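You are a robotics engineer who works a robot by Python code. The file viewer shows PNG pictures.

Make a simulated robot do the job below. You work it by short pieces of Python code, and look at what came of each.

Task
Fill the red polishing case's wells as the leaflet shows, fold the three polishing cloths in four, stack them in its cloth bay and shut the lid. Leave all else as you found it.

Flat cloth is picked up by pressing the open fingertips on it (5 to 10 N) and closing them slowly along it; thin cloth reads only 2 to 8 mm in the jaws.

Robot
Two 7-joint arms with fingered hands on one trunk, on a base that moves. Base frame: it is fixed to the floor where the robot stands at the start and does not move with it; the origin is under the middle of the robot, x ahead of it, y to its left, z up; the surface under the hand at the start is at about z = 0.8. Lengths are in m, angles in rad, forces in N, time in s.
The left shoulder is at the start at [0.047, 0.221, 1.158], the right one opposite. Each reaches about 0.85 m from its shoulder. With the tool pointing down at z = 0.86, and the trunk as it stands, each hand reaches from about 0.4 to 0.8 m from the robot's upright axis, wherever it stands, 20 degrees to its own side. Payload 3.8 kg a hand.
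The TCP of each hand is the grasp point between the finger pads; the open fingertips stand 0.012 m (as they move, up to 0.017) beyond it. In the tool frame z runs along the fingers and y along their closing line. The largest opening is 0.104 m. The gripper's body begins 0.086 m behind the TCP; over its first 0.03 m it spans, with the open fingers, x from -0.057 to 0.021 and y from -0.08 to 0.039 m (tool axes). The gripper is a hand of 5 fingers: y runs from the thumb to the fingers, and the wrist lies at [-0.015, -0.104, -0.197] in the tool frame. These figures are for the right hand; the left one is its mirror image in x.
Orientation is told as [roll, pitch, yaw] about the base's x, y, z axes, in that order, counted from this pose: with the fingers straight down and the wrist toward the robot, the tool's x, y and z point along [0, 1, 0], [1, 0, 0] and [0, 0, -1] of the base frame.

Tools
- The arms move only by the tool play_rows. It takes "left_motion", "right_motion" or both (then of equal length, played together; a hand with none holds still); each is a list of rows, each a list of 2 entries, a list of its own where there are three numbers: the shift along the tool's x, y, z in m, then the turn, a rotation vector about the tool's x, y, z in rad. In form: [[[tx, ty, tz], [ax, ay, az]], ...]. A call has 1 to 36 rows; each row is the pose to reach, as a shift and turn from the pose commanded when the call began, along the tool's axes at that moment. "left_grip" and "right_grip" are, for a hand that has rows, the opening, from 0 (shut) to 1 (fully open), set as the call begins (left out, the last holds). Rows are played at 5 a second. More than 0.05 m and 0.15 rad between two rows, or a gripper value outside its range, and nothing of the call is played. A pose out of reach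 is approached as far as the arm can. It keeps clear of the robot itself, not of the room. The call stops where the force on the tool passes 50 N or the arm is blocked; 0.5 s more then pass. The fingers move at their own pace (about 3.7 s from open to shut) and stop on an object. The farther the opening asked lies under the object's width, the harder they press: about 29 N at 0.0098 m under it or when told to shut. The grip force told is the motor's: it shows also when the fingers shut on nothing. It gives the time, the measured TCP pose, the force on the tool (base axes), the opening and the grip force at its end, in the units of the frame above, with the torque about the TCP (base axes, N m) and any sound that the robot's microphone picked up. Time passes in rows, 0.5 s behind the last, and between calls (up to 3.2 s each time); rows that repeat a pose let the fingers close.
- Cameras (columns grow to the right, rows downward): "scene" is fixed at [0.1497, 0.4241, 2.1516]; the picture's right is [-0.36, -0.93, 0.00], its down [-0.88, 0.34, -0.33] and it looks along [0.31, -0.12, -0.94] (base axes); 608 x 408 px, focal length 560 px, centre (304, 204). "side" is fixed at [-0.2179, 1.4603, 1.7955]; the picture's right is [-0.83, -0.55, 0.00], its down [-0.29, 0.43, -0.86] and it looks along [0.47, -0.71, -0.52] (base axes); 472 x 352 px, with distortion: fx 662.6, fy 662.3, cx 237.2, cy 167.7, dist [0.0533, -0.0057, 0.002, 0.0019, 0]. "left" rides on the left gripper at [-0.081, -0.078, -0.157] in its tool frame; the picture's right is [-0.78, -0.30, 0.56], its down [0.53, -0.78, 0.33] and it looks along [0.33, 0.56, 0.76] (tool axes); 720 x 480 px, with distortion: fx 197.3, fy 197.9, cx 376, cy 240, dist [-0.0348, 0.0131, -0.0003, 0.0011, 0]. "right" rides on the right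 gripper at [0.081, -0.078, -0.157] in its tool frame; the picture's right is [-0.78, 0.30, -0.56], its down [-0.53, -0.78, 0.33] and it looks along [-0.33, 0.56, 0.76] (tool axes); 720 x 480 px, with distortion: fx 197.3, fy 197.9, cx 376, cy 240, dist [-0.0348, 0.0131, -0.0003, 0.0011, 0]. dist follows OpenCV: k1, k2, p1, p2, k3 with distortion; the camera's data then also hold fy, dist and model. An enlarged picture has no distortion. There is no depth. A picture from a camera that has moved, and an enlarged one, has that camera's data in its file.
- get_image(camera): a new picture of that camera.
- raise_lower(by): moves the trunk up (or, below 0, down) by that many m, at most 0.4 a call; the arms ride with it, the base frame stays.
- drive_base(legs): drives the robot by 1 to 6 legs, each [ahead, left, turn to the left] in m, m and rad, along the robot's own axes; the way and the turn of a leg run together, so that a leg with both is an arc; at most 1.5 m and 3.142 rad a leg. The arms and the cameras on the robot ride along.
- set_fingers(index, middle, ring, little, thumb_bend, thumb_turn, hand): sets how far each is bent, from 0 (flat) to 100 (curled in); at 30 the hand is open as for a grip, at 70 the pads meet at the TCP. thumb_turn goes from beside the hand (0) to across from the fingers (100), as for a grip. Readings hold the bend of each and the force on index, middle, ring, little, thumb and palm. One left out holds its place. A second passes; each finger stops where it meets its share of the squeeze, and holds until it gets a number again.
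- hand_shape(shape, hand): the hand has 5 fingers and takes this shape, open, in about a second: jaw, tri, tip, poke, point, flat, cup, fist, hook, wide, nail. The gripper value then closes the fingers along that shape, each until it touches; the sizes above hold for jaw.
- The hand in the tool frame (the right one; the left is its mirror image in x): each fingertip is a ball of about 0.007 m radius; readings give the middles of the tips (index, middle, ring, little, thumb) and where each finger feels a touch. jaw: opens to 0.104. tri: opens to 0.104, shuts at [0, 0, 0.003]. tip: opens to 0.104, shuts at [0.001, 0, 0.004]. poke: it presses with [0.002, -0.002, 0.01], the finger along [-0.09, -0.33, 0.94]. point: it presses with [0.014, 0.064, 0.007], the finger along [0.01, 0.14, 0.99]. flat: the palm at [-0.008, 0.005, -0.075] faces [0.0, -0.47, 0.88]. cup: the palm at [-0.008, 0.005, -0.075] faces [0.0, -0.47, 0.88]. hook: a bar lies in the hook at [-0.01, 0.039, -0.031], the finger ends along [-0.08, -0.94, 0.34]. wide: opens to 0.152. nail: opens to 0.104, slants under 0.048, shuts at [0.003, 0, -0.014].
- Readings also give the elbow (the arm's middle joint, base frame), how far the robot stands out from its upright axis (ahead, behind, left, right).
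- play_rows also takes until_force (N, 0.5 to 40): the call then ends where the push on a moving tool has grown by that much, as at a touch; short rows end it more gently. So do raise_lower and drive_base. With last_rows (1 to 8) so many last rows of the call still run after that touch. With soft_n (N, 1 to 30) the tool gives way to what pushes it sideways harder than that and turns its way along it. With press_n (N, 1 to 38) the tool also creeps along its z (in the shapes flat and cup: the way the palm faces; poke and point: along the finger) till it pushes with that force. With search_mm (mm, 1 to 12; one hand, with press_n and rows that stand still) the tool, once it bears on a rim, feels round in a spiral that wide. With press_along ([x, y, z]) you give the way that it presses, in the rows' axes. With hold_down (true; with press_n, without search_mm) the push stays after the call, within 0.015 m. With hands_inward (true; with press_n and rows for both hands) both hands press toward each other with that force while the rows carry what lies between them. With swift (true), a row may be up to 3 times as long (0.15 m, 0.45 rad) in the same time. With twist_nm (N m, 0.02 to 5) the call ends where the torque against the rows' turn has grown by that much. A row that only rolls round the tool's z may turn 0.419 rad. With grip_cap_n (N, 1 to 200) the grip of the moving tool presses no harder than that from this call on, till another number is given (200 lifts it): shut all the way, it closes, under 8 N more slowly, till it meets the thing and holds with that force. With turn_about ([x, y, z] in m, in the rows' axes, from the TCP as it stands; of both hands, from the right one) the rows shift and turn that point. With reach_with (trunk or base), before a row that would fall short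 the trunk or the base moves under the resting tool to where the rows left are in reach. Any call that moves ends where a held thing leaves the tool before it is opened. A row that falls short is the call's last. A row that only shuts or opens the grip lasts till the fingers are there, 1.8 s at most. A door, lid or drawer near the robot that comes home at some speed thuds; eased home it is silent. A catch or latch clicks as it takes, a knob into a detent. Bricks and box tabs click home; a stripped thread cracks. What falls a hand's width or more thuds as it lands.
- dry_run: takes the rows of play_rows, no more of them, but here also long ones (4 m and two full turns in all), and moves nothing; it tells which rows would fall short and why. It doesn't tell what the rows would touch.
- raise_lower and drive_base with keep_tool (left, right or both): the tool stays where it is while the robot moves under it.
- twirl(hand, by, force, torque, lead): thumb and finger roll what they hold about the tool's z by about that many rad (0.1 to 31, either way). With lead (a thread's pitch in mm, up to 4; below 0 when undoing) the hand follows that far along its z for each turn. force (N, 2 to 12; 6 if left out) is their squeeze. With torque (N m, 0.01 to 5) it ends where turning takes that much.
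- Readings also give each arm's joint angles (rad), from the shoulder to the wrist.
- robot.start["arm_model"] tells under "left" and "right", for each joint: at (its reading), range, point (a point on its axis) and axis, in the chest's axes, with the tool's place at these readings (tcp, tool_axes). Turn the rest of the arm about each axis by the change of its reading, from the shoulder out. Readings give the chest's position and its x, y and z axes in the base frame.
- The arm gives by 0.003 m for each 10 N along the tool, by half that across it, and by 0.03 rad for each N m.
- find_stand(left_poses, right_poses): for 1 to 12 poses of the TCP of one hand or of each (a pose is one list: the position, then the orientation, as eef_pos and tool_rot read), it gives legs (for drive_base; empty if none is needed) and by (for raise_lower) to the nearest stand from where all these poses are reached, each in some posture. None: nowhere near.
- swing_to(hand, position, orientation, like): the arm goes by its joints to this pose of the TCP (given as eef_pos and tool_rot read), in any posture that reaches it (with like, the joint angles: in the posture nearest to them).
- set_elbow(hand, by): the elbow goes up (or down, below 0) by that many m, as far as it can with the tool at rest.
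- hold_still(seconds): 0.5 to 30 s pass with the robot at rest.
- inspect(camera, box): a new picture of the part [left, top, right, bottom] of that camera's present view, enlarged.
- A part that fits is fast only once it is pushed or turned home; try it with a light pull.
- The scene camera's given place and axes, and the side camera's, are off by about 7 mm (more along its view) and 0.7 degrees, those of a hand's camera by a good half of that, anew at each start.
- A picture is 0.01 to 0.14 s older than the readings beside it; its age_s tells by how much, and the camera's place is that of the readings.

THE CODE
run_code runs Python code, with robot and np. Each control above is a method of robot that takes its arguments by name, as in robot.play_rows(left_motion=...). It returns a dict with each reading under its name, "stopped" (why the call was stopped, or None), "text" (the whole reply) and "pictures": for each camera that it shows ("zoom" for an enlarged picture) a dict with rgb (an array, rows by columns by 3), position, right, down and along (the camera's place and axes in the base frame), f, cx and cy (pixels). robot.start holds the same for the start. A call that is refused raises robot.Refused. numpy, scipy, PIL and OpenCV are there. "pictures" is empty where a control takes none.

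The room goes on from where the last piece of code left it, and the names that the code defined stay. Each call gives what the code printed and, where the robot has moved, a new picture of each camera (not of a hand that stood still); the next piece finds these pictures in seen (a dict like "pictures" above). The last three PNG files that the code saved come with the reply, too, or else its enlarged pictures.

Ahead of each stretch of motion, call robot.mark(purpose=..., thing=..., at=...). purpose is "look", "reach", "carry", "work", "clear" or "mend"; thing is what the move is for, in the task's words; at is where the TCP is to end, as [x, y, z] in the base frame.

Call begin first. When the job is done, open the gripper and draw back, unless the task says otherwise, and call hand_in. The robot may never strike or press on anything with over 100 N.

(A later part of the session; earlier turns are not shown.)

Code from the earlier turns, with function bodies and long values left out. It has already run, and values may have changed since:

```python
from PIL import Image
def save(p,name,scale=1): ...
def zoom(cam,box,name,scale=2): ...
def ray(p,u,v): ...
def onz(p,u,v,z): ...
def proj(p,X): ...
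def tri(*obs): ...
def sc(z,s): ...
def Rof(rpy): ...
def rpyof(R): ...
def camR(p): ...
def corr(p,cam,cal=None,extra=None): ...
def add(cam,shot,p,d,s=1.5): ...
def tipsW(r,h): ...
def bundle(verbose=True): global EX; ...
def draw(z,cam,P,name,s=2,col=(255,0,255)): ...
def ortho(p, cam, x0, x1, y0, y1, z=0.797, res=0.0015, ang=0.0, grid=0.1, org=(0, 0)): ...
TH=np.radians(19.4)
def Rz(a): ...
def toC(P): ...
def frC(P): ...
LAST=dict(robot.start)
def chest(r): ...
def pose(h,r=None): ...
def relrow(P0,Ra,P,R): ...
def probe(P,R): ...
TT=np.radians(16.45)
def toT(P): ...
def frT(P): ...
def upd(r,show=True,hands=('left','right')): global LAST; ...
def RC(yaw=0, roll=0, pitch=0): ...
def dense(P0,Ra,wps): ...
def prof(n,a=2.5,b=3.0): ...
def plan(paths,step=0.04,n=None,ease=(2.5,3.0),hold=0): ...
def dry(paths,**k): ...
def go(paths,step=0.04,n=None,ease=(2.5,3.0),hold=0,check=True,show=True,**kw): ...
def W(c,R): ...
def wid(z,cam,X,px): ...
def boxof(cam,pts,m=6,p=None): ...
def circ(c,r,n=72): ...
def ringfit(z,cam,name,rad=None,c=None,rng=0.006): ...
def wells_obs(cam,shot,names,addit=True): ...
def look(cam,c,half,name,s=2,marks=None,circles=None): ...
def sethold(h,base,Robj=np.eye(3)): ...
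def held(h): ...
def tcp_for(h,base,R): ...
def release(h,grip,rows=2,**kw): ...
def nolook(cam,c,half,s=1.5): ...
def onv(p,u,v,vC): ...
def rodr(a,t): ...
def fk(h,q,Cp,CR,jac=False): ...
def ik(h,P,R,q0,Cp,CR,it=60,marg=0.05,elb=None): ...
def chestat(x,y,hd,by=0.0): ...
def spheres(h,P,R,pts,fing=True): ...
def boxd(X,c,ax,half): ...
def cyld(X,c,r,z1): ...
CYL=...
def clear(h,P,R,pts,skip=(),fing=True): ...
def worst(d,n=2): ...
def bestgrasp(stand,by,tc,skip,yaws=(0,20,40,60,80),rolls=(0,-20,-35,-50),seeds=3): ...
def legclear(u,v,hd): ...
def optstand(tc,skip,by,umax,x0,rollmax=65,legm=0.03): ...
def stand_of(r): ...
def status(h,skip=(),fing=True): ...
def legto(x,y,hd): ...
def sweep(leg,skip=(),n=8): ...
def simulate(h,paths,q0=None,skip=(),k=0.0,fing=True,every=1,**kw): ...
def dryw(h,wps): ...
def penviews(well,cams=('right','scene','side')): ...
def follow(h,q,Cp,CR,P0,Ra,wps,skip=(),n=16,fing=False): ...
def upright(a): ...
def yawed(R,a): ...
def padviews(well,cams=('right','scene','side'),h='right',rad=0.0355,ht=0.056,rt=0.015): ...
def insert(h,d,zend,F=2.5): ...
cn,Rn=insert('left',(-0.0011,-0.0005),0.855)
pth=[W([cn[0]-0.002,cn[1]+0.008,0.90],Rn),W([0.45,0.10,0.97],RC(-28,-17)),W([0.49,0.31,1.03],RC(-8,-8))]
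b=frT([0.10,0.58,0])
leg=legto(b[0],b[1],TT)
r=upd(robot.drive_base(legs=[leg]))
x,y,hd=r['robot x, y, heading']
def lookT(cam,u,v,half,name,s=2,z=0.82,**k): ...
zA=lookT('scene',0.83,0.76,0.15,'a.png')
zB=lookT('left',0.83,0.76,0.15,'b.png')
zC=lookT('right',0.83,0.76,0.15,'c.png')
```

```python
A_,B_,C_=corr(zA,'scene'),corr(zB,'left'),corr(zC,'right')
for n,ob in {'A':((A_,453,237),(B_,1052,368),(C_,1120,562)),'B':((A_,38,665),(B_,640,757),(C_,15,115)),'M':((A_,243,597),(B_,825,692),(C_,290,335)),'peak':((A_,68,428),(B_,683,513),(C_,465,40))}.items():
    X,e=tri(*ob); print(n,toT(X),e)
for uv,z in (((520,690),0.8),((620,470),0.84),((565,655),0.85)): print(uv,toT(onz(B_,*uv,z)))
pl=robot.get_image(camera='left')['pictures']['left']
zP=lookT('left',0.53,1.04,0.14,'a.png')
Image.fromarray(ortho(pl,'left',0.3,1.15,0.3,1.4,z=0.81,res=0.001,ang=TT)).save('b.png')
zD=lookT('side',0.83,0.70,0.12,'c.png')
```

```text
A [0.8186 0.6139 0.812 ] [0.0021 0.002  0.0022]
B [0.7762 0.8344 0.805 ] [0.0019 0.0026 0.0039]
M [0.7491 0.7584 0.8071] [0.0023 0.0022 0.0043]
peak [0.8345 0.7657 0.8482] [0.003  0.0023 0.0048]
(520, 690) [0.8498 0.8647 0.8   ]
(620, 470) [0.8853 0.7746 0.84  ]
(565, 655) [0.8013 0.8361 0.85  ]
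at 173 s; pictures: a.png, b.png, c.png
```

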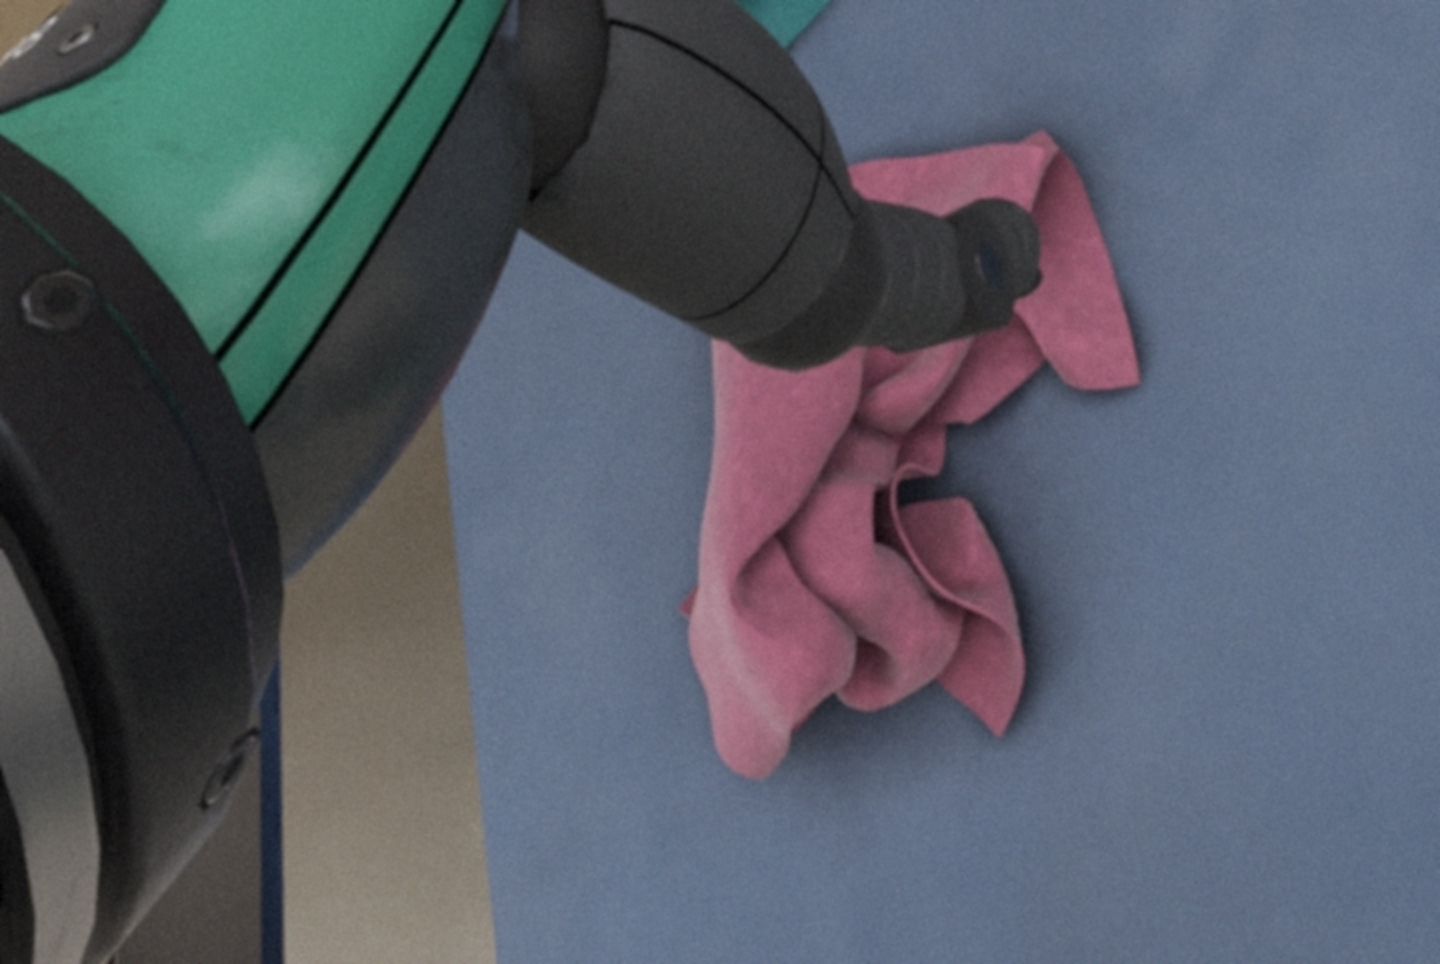

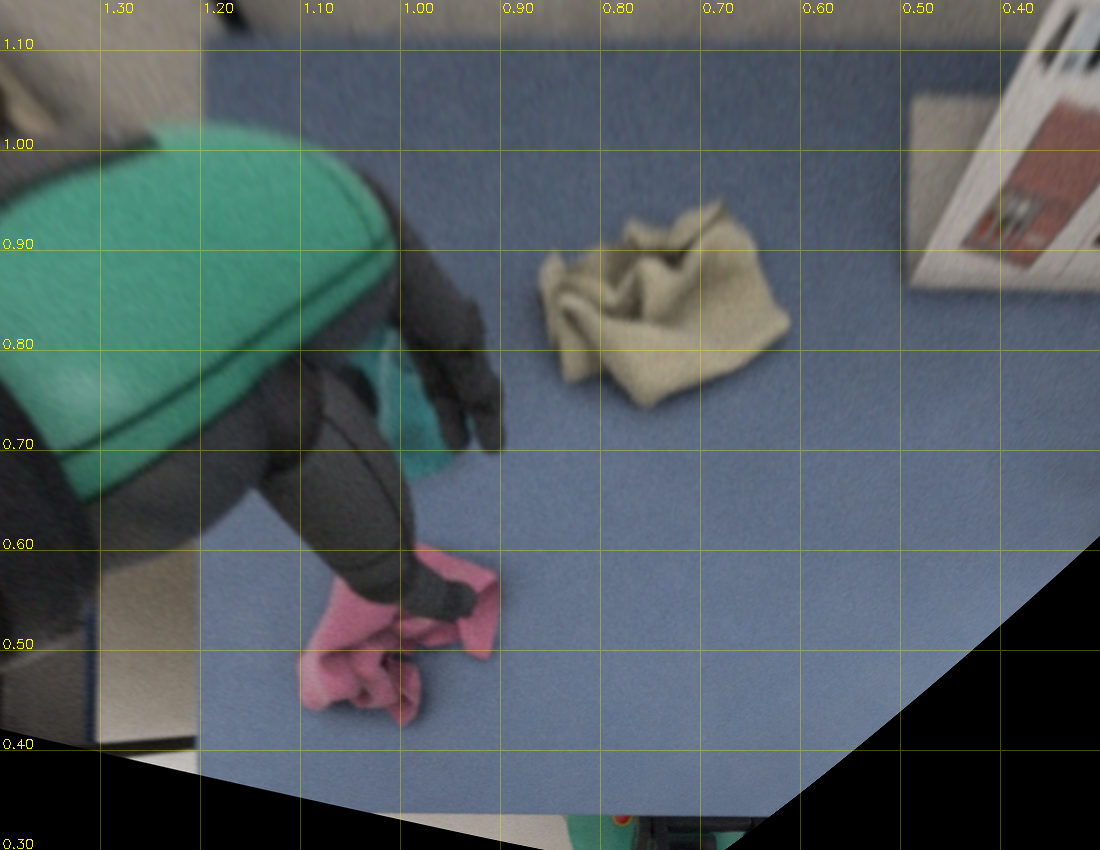

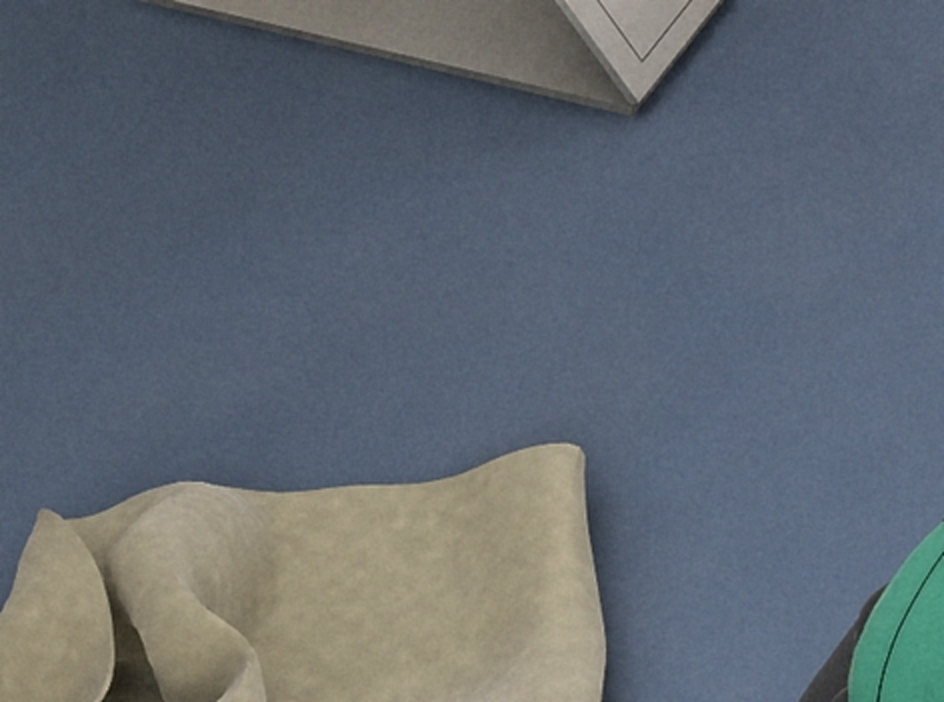

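```python
def RT(yaw=0,roll=0,pitch=0): return RC(yaw+np.degrees(TT-TH),roll,pitch)
def WT(t,R): return (frT(t),R)
def updT(r,hands=('left','right')):
    upd(r,False); s='t=%.1f stopped=%s'%(r.get('t',-1),r.get('stopped'))
    for h in hands:
        s+='\n %s T%s rot%s F%s w=%.4f ff=%.1f %s elb%s q%s'%(h,toT(r[h+'_eef_pos']),np.round(np.degrees(np.array(r[h+'_tool_rot'])-[0,0,TT]),1),np.round(toT(r[h+'_wrist_force']),1),r[h+'_gripper_width'],r[h+'_finger_force'],r[h+'_finger forces'],np.round(toT(r[h+'_elbow']),2),np.round(r[h+'_joint angles'],2))
    for k in r:
        if k not in robot.start and 'joints allow' not in k and not k.startswith('stopped in'): s+='\n  * %s: %s'%(k,r[k])
    print(s); return r
def goT(paths,**k):
    r=go(paths,show=False,**k); return updT(r,tuple(paths))
def driveT(u,v,hd=0,**k):
    b=frT([u,v,0]); r=robot.drive_base(legs=[legto(b[0],b[1],TT+np.radians(hd))],**k); updT(r); x,y,h_=r['robot x, y, heading']; print('base',toT([x,y,0])[:2],np.degrees(h_-TT)); return r
def simT(paths,every=4,skip=(),**kw):
    rows,ab=plan(paths,**kw); Cp,CR=chest(LAST); q={h:np.array(LAST[h+'_joint angles']) for h in paths}; n=len(list(ab.values())[0][0]); em=0; mind=(9,); mc=(9,)
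    for i in range(n):
        S={}
        for h in ('left','right'):
            if h in paths: q[h],e=ik(h,ab[h][0][i],ab[h][1][i],q[h],Cp,CR,30,marg=0.0); em=max(em,e)
            p,r_,pts=fk(h,q.get(h,LAST[h+'_joint angles']),Cp,CR); S[h]=spheres(h,p,r_,pts)
            w=worst(clear(h,p,r_,pts,skip+('wall',),False),1)[0]; mc=min(mc,(w[1],h,i,w[0],w[2]))
        a,b=S['left'][0],S['right'][0]; D=np.linalg.norm(a[:,None,:3]-b[None,:,:3],axis=2)-a[:,None,3]-b[None,:,3]; k=np.unravel_index(D.argmin(),D.shape); mind=min(mind,(round(float(D.min()),3),i,S['left'][1][k[0]],S['right'][1][k[1]]))
    print('sim rows',n,'err %.3f'%em,'room',mc,'hands',mind,{h:np.round(q[h],2) for h in q})
robot.mark(purpose='reach',thing='beige cloth',at=[float(x) for x in frT([0.82,0.635,0.812])])
r=driveT(0.122,0.655)
for h in ('left','right'): upd(robot.hand_shape(shape='jaw',hand=h),False)
paths={'right':[WT([0.58,0.45,1.0],RT(10,8)),WT([0.805,0.625,0.90],RT(20,8))],'left':[WT([0.76,0.87,0.92],RT(-15,-12))]}
simT(paths)
r=goT(paths,step=0.042,ease=(2.5,4),left_grip=0.5,right_grip=0.5)
zB=lookT('left',0.83,0.80,0.09,'a.png')
zC=lookT('right',0.83,0.70,0.12,'b.png')
```

```text
t=174.3 stopped=None
 left T[0.5528 0.9378 1.0308] rot[-8.   0.2 -4.9] F[-0.8 -0.1  0.1] w=0.0585 ff=0.0 [0.1, 0.0, 0.0, 0.1, 0.1, 0.1] elb[0.23 1.13 1.02] q[ 0.38  1.03  0.18  2.28  1.17 -1.63  0.54]
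 right T[0.5155 0.2287 1.0405] rot[ 8.   0.  -6.4] F[ 0.2 -0.3 -0.3] w=0.0479 ff=0.1 [0.0, 0.1, 0.0, 0.0, 0.1, 0.0] elb[0.08 0.16 1.23] q[ 1.17  2.05 -0.94  2.18  1.75 -0.91  0.39]
base [0.1206 0.6525] -0.06340705925845792
sim rows 17 err 0.000 room (0.134, 'right', 2, 'lid', 'hand') hands (0.137, 16, 'cam', 'cam') {'right': array([ 1.31,  0.27, -1.03,  1.04,  0.96, -1.06,  0.34]), 'left': array([ 0.95,  0.58, -0.46,  1.4 ,  0.94, -1.3 ,  0.12])}
t=180.1 stopped=None
 right T[0.805  0.6258 0.9015] rot[ 7.9 -0.1 19.9] F[0.2 0.  0. ] w=0.0519 ff=0.0 [0.0, 0.0, 0.1, 0.0, 0.1, 0.1] elb[0.44 0.38 1.06] q[ 1.32  0.28 -1.05  1.05  0.97 -1.06  0.35]
 left T[0.7608 0.8706 0.9198] rot[-11.8   0.2 -14.8] F[-0.3 -0.   0.2] w=0.0519 ff=0.0 [0.0, 0.0, 0.0, 0.0, 0.1, 0.1] elb[0.37 1.02 1.  ] q[ 0.95  0.57 -0.45  1.4   0.93 -1.31  0.12]
at 180 s; pictures: scene, right, left, side, a.png, b.png
```

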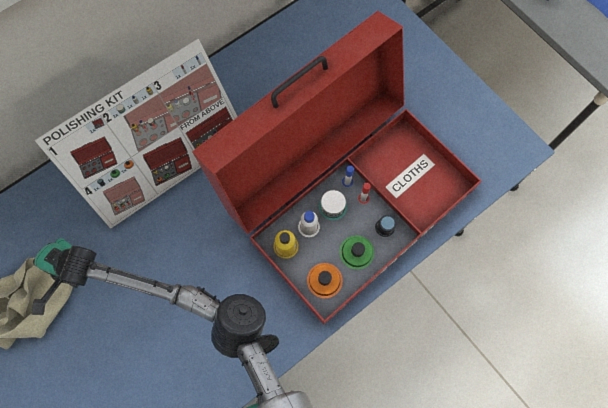

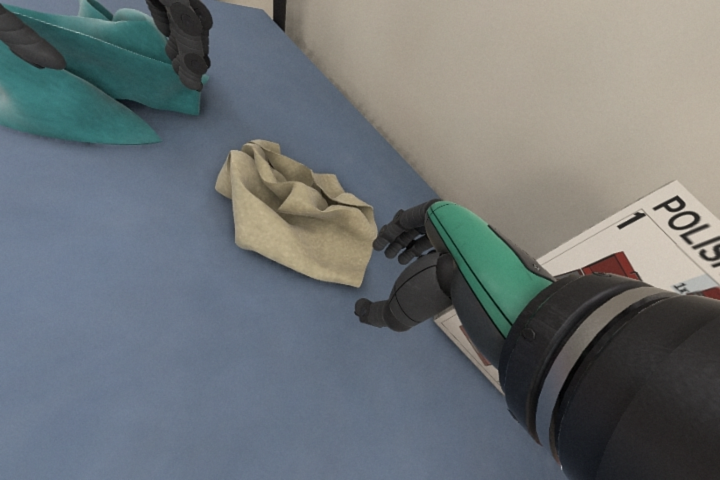

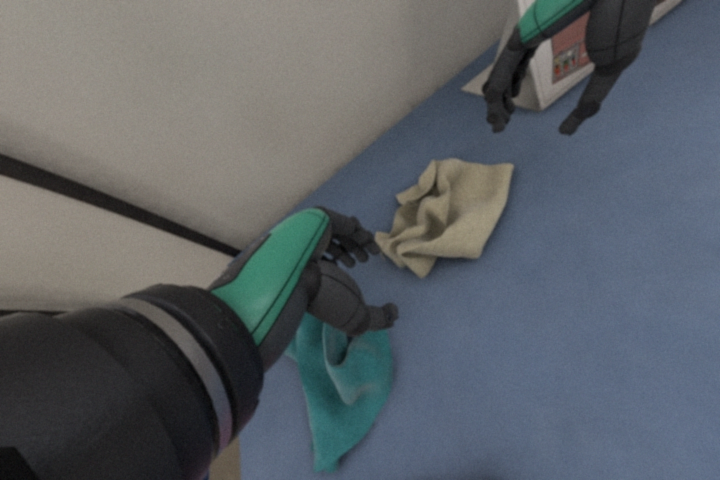

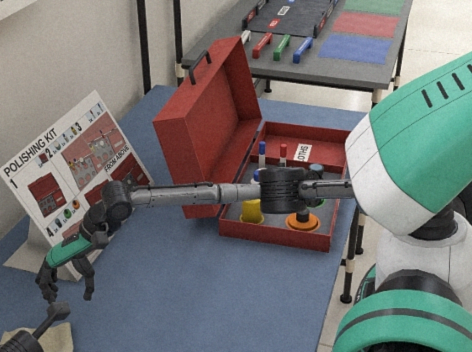

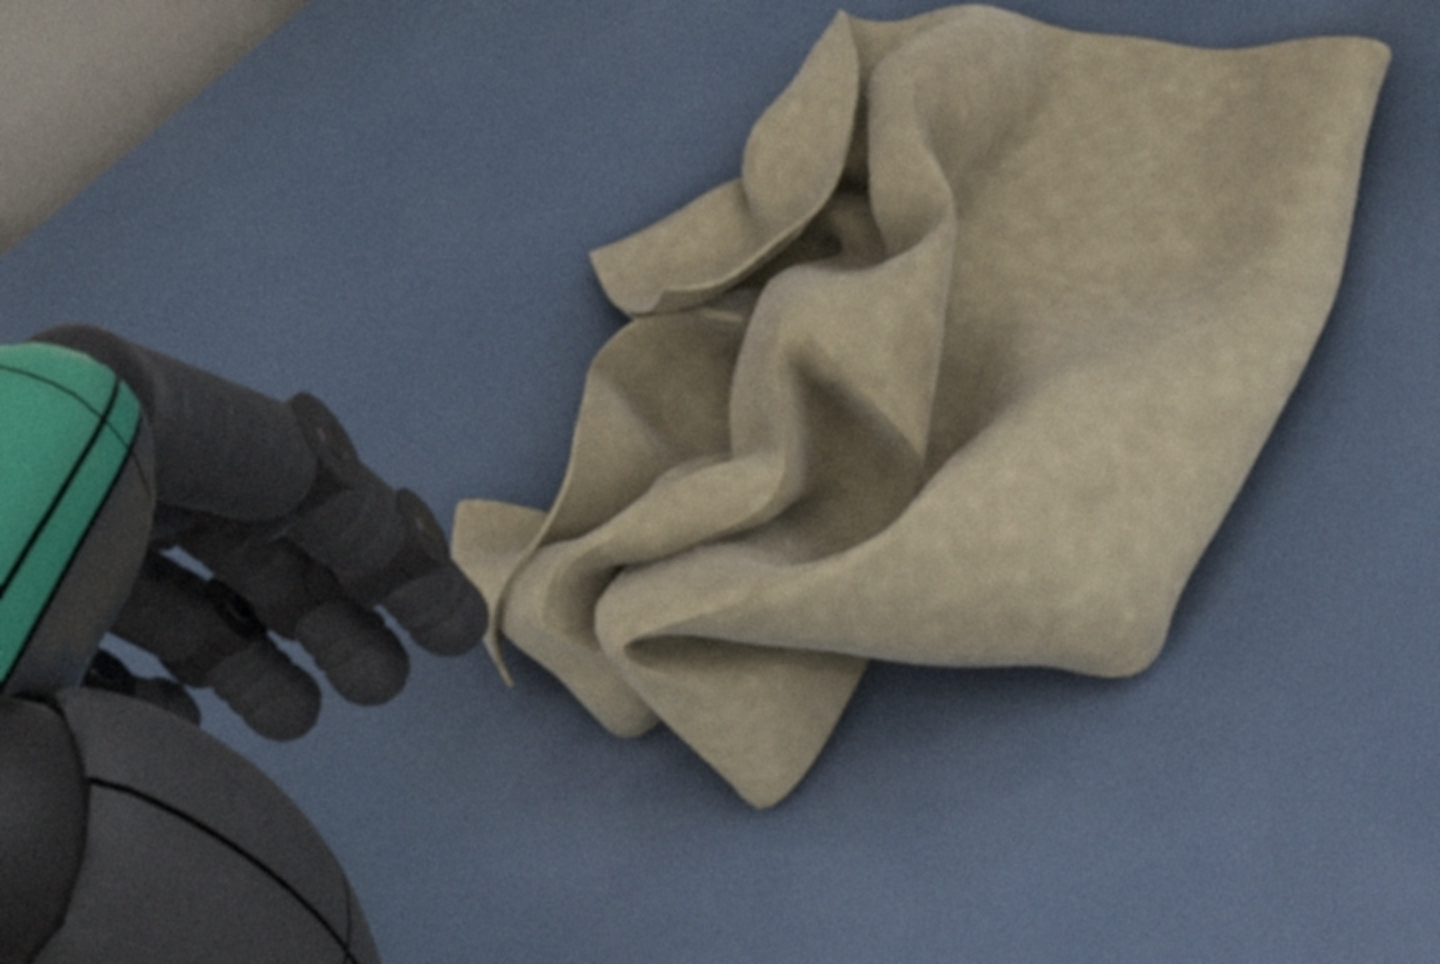

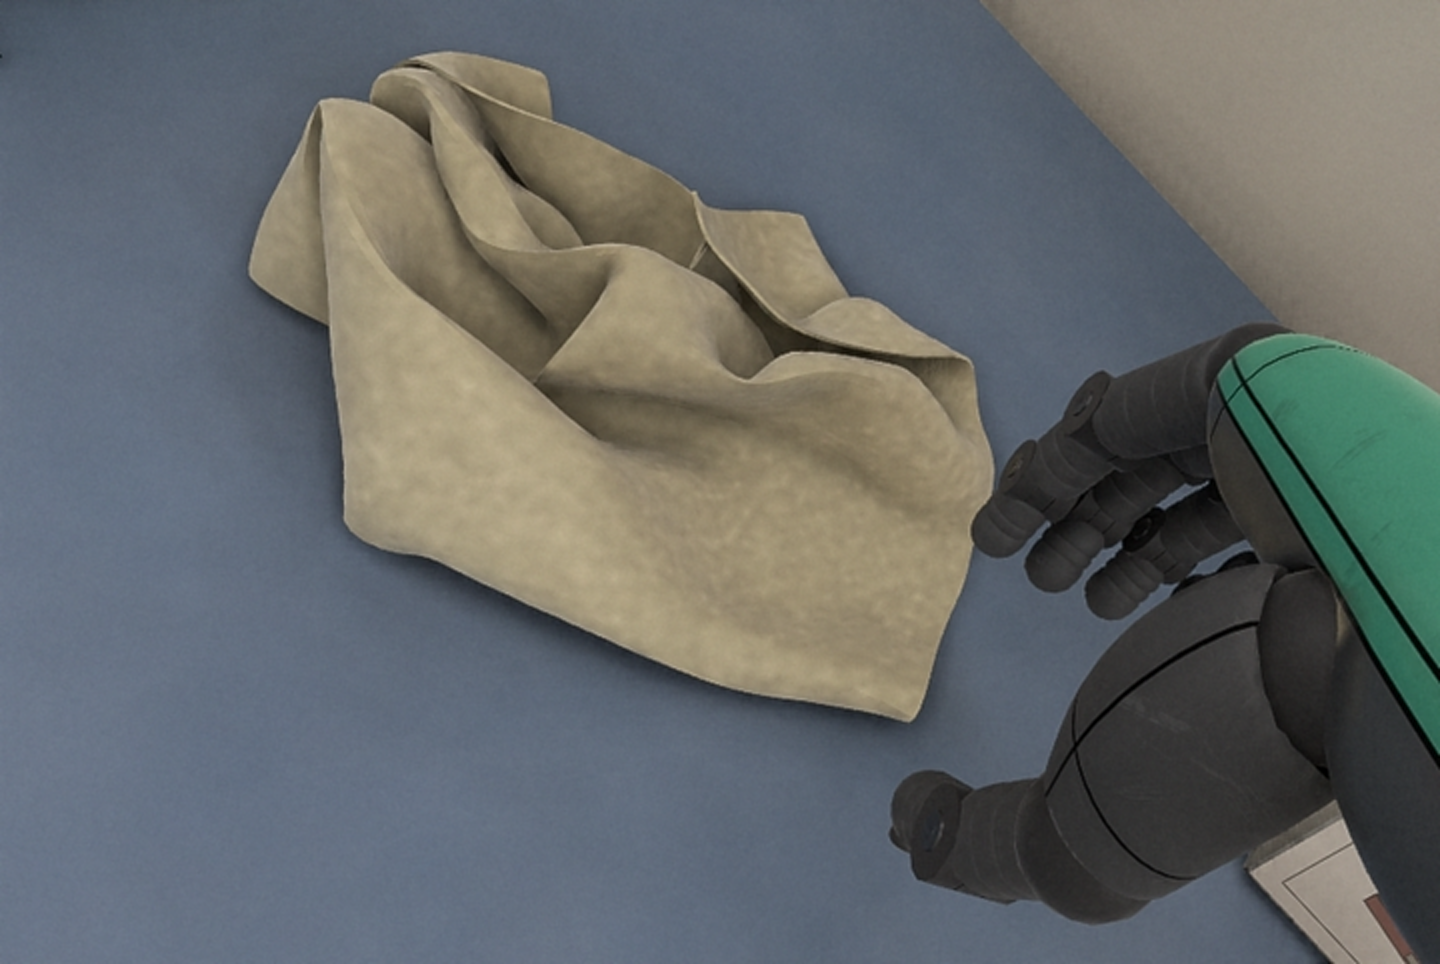

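```python
B_,C_=corr(zB,'left'),corr(zC,'right')
for n,ob in {'A':((B_,1390,50),(C_,910,720)),'D':((B_,662,292),(C_,697,192)),'Dfoot':((B_,590,252),(C_,803,213)),'hemPeak':((B_,843,12),(C_,967,358)),'peak':((B_,800,345),(C_,615,275)),'Cfoot':((B_,458,502),(C_,547,73)),'hemMid':((B_,775,240),(C_,790,325))}.items():
    X,e=tri(*ob); print(n,toT(X),e)
zB2=lookT('left',0.885,0.775,0.04,'a.png',1.5,z=0.835)
zC2=lookT('right',0.885,0.775,0.04,'b.png',1.5,z=0.835)
```

```text
A [0.8148 0.6174 0.8259] [0.0009 0.0009]
D [0.871  0.7739 0.8526] [0.0012 0.0012]
Dfoot [0.9255 0.769  0.8188] [0.0012 0.0012]
hemPeak [0.9117 0.6863 0.8438] [0.0011 0.0011]
peak [0.8332 0.7629 0.8525] [0.0006 0.0006]
Cfoot [0.8756 0.8416 0.8332] [0.0011 0.0011]
hemMid [0.8847 0.7355 0.8219] [0.0006 0.0006]
at 180 s; pictures: a.png, b.png
```

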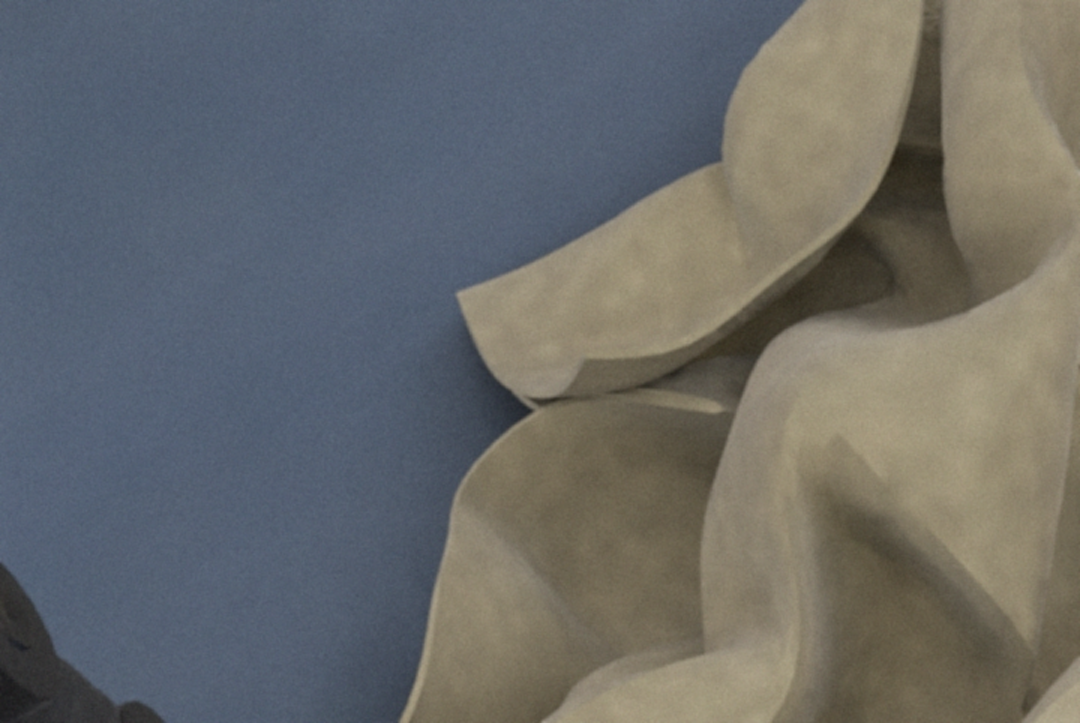

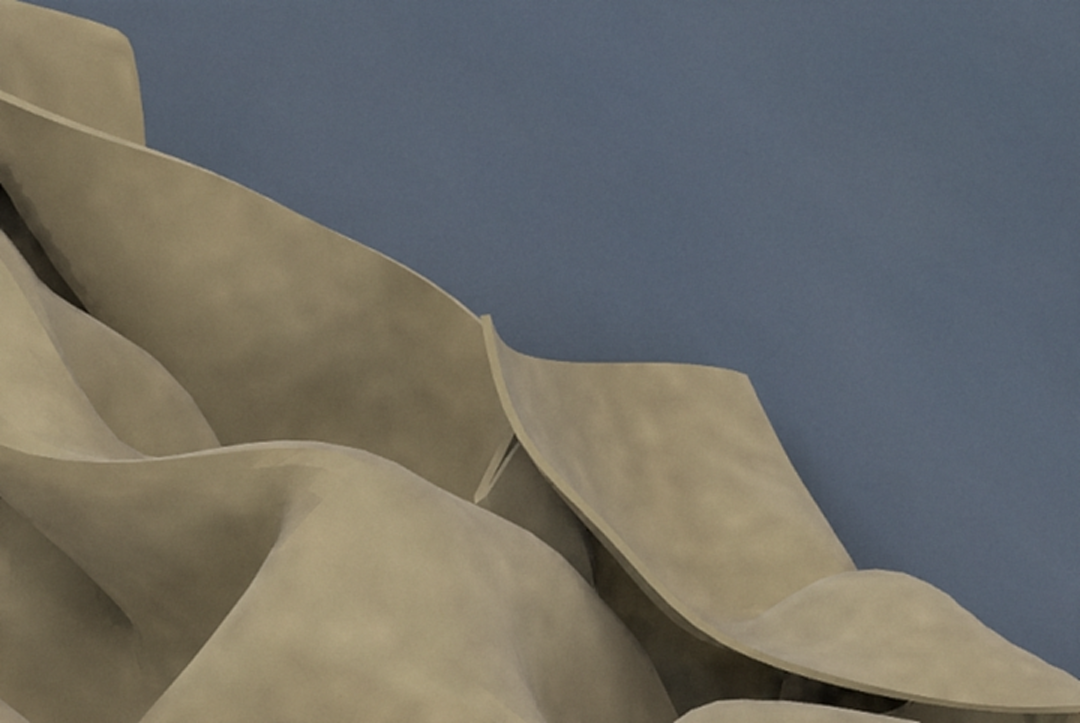

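```python
B2,C2=corr(zB2,'left'),corr(zC2,'right'); zB2_=zB2
for n,ob in {'D':((B2,585,360),(C2,487,316)),'turn':((B2,722,411),(C2,478,500)),'Dfoot':((B2,458,294),(C2,749,374))}.items():
    X,e=tri(*ob); print(n,toT(X),e)
print('A scene+left',toT(tri((corr(zA,'scene'),453,237),(B_,1390,50))[0]),'A scene+right',toT(tri((corr(zA,'scene'),453,237),(C_,910,720))[0]))
r=upd(robot.hand_shape(shape='tip',hand='left'),False); print(r['left_fingertips'])
RL=RT(-8,-15,22); RR=RT(15,8)
pD=np.array([0.880,0.768,0.836])
paths={'left':[WT([0.82,0.80,0.915],RT(-10,-14,14)),WT(pD-0.045*toT(RL[:,2]),RL)],'right':[WT([0.82,0.63,0.84],RR)]}
simT(paths)
r=goT(paths,step=0.025,ease=(2.5,4),left_grip=0.26,right_grip=0.45)
zB3=look('left',frT(pD),0.04,'a.png',1.5,tipsW(LAST,'left')[[0,4]])
zC3=look('right',frT(pD),0.04,'b.png',1.5,tipsW(LAST,'left')[[0,4]])
zC4=look('right',frT([0.82,0.63,0.81]),0.05,'c.png',1.5,tipsW(LAST,'right'))
```

```text
D [0.8701 0.7738 0.8534] [0.0011 0.0011]
turn [0.8615 0.7617 0.8364] [0.001 0.001]
Dfoot [0.9266 0.7687 0.8168] [0.0012 0.0012]
A scene+left [0.8152 0.6142 0.8217] A scene+right [0.8191 0.6157 0.8146]
[[-0.0003, 0.0552, 0.0033], [0.0094, -0.0043, -0.0446], [0.025, -0.0069, -0.0529], [0.0356, -0.0092, -0.0584], [0.0003, -0.0589, 0.0019]]
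sim rows 8 err 0.088 room (0.087, 'right', 7, 'table', 'hand') hands (0.044, 7, 'cam', 'cam') {'left': array([ 1.43,  0.11, -0.78,  0.43,  0.95, -1.26,  0.05]), 'right': array([ 1.27,  0.19, -1.08,  0.86,  0.9 , -0.93,  0.39])}
NOT RUN: left hand would fall short: row 6, 7, 8, 9, 10, 11 (row 6: the arm is stretched; short by 0.01 m and 0.017 rad; no clear posture reaches the last pose from here; it does with the base 0.1 m ahead and 0.0 to the left and the trunk moved by -0.15; with reach_with the robot looks for a place from which the rows are in reach)
left fingertips at the last pose, as now bent (base frame): [[0.692, 0.999, 0.854], [0.651, 1.019, 0.916], [0.649, 1.037, 0.921], [0.647, 1.049, 0.923], [0.585, 0.995, 0.897]]
right fingertips at the last pose, as now bent (base frame): [[0.633, 0.859, 0.837], [0.642, 0.845, 0.834], [0.65, 0.831, 0.836], [0.662, 0.818, 0.846], [0.579, 0.819, 0.837]]
Traceback (most recent call last):
  File "code80", line 11, in <module>
    r=goT(paths,step=0.025,ease=(2.5,4),left_grip=0.26,right_grip=0.45)
  File "code78", line 12, in goT
    r=go(paths,show=False,**k); return updT(r,tuple(paths))
  File "code18", line 50, in go
    if 'every row is in reach' not in t: print('NOT RUN:',t); raise RuntimeError('out of reach')
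                                                              ^^^^^^^^^^^^^^^^^^^^^^^^^^^^^^^^^^
RuntimeError: out of reach
at 181 s; pictures: scene, left, side
```

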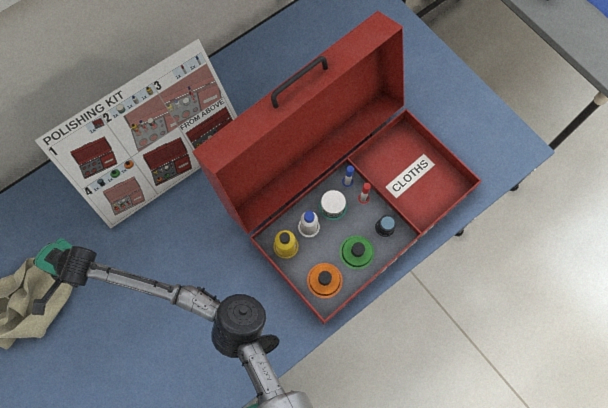

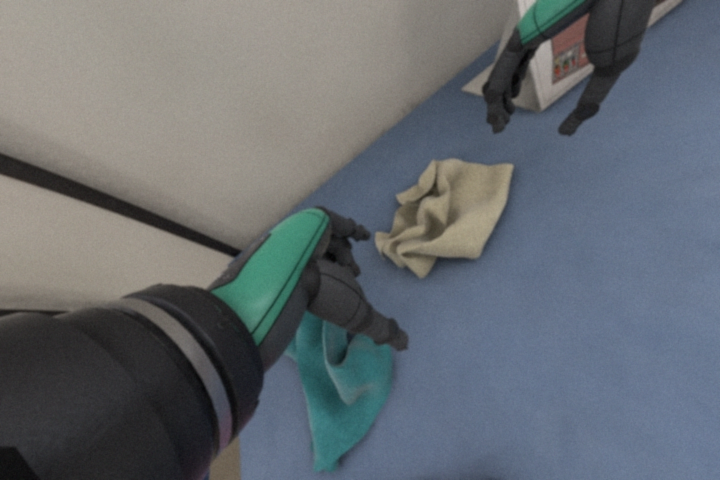

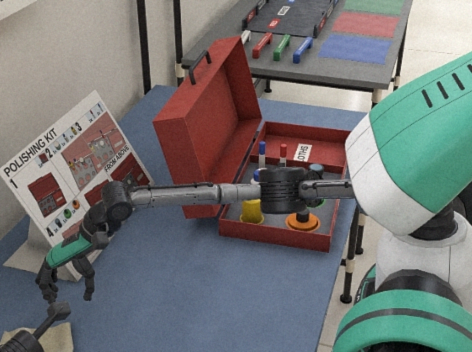

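```python
RL=RT(-8,-15,-20)
paths={'left':[WT([0.81,0.81,0.915],RT(-10,-14,-12)),WT(pD-0.045*toT(RL[:,2]),RL)],'right':[WT([0.82,0.63,0.84],RR)]}
simT(paths)
r=goT(paths,step=0.02,ease=(2.5,4),left_grip=0.26,right_grip=0.45,hold=2)
zB3=look('left',frT(pD),0.04,'a.png',1.5,tipsW(LAST,'left')[[0,4]])
zC3=look('right',frT(pD),0.04,'b.png',1.5,tipsW(LAST,'left')[[0,4]])
zC4=look('right',frT([0.82,0.63,0.81]),0.05,'c.png',1.5,tipsW(LAST,'right'))
```

```text
sim rows 7 err 0.000 room (0.087, 'right', 6, 'table', 'hand') hands (0.026, 6, 'cam', 'cam') {'left': array([ 0.95,  0.29, -0.53,  1.11,  0.56, -0.74,  0.32]), 'right': array([ 1.27,  0.19, -1.08,  0.86,  0.9 , -0.93,  0.39])}
t=183.9 stopped=None
 left T[0.8655 0.7799 0.8774] rot[-16.1 -19.   -2.9] F[-0.2 -0.   0.2] w=0.0249 ff=0.0 [0.1, 0.0, 0.1, 0.1, 0.0, 0.0] elb[0.39 0.94 0.98] q[ 0.95  0.28 -0.52  1.11  0.57 -0.75  0.3 ]
 right T[0.8196 0.6299 0.8402] rot[ 8.   0.2 14.9] F[0.2 0.  0. ] w=0.0471 ff=0.0 [0.1, 0.0, 0.0, 0.1, 0.0, 0.0] elb[0.44 0.41 1.05] q[ 1.27  0.18 -1.07  0.87  0.89 -0.93  0.39]
  * left_mean force: [-0.2, -0.04, 0.12]
  * right_mean force: [0.22, 0.0, -0.1]
at 184 s; pictures: scene, right, left, side, a.png, b.png, c.png
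```

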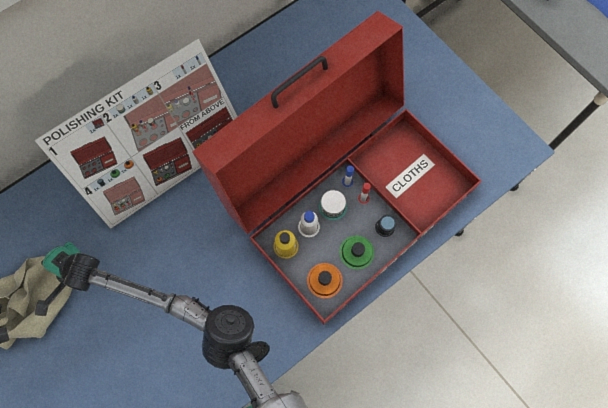

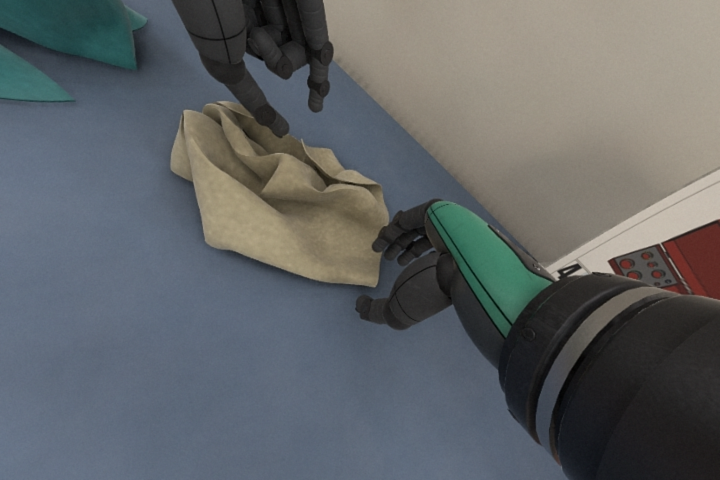

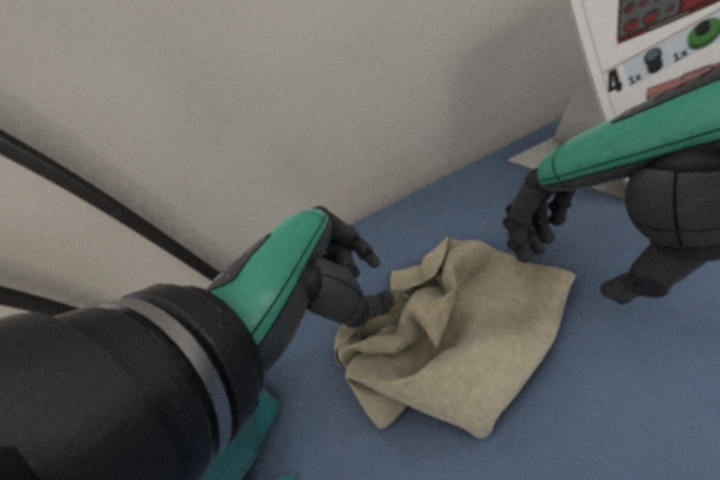

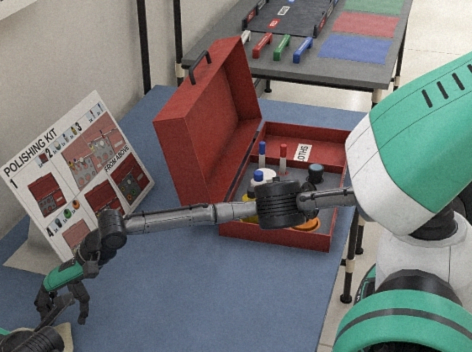

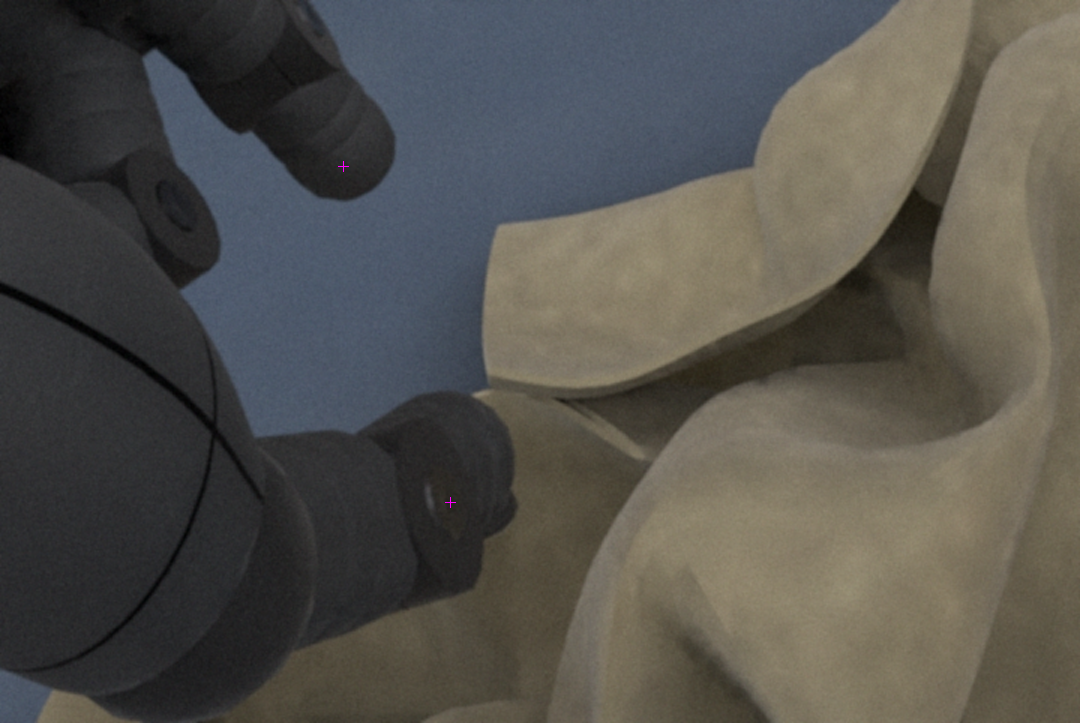

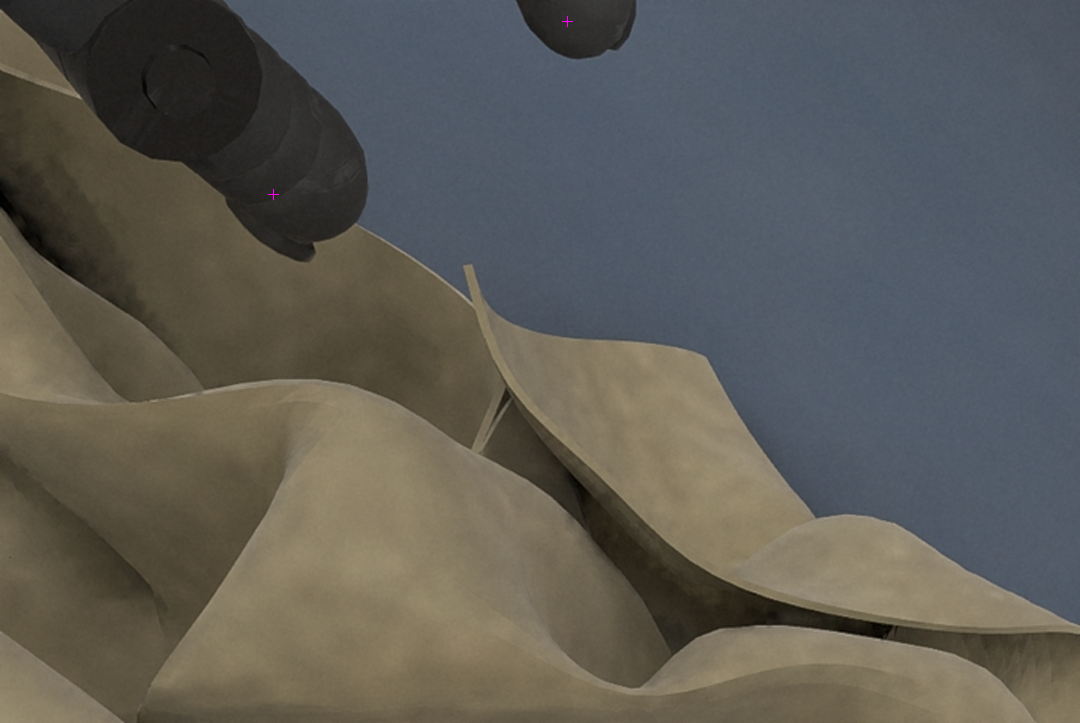

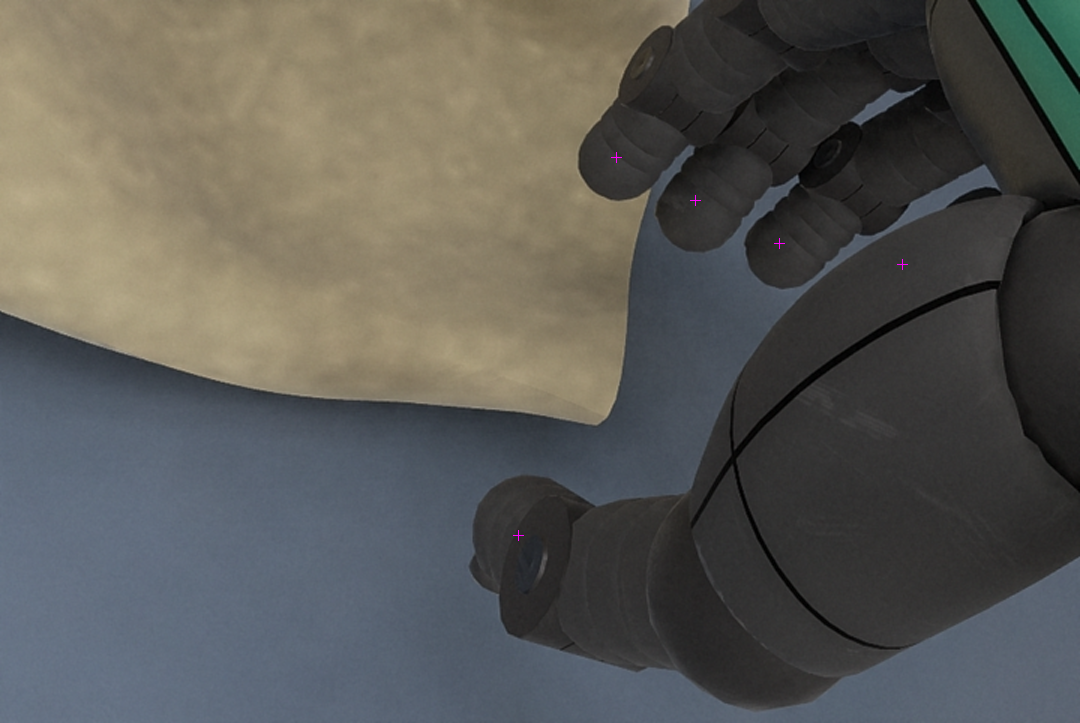

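```python
from PIL import Image
ims={}
for c in ['scene','side','left','right']:
    ims[c]=robot.get_image(camera=c)['pictures'][c]
a=np.zeros((480*2,720*2,3),np.uint8)
a[:408,:608]=ims['scene']['rgb']; a[:352,720:720+472]=ims['side']['rgb']; a[480:,:720]=ims['left']['rgb']; a[480:,720:]=ims['right']['rgb']
Image.fromarray(a).save('all.png')
```

```text
at 184 s; pictures: all.png
```

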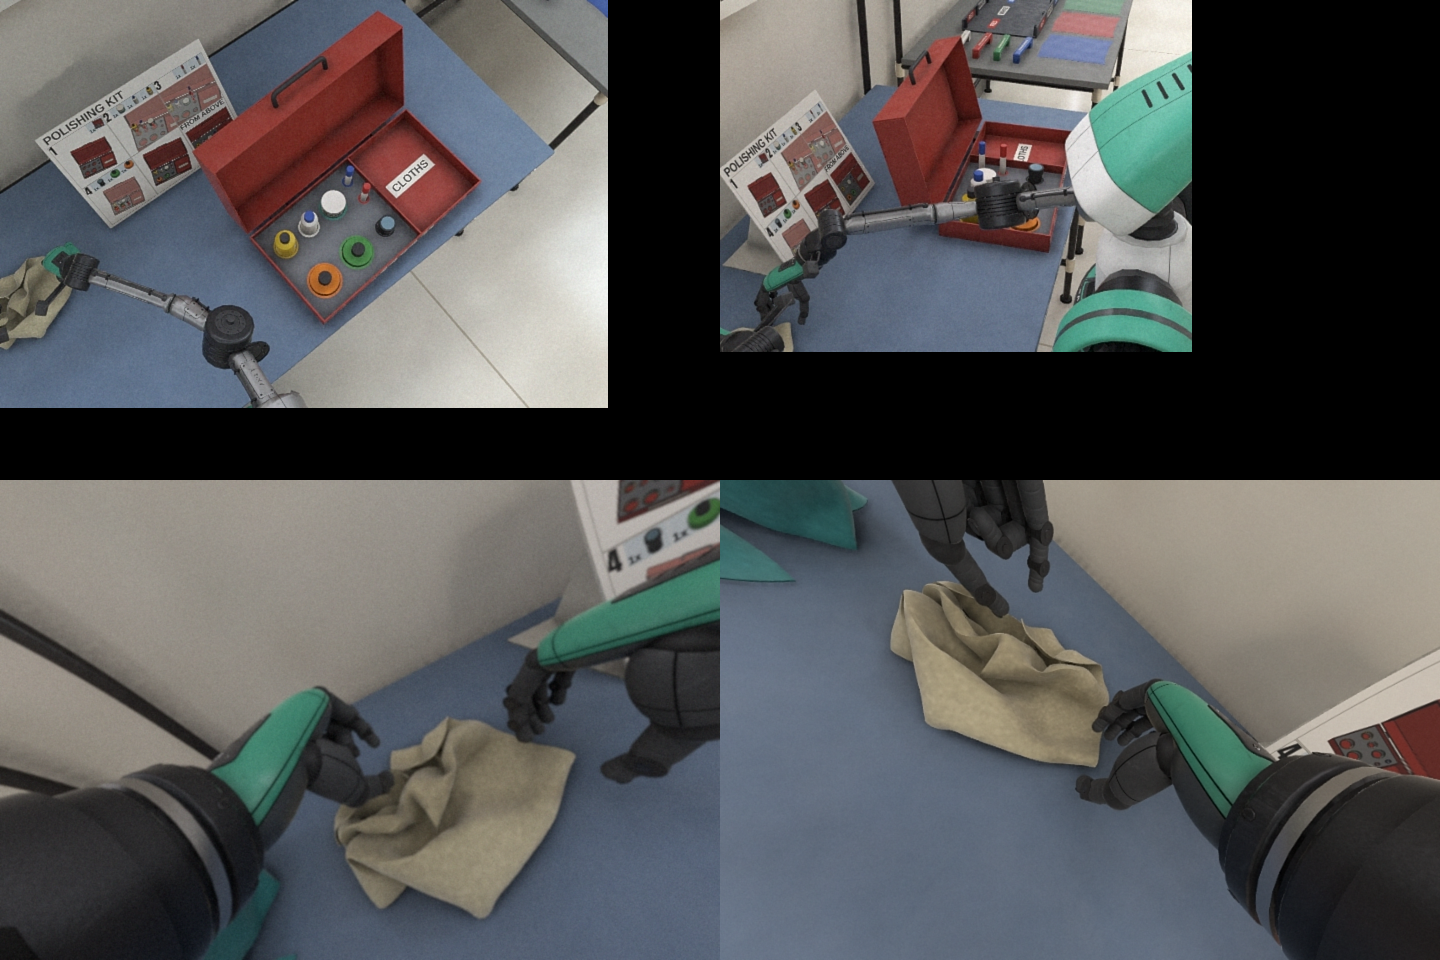

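```python
zL=zoom('left',[320,210,600,450],'zL.png',2); zL=sc(zL,2)
zR=zoom('right',[150,70,430,310],'zR.png',2); zR=sc(zR,2)
zS=zoom('scene',[0,220,140,370],'zS.png',2); zS=sc(zS,2)
print(zL['rgb'].shape,zR['rgb'].shape,zS['rgb'].shape)
X,e=tri((corr(zB3,'left'),489,381),(corr(zC3,'right'),468,266)); print(toT(X),e)
X,e=tri((corr(zB3,'left'),498,226),(corr(zC3,'right'),707,357)); print(toT(X),e)
print(toT(tipsW(LAST,'left')))
```

```text
(482, 720, 3) (482, 720, 3) (408, 608, 3)
[0.8694 0.7735 0.8536] [0.0006 0.0006]
[0.9257 0.7682 0.8173] [0.0004 0.0004]
[[0.8856 0.7776 0.8801]
 [0.8502 0.8033 0.9163]
 [0.8455 0.8202 0.92  ]
 [0.8444 0.8325 0.9214]
 [0.845  0.7801 0.8678]]
at 184 s; pictures: zL.png, zR.png, zS.png
```

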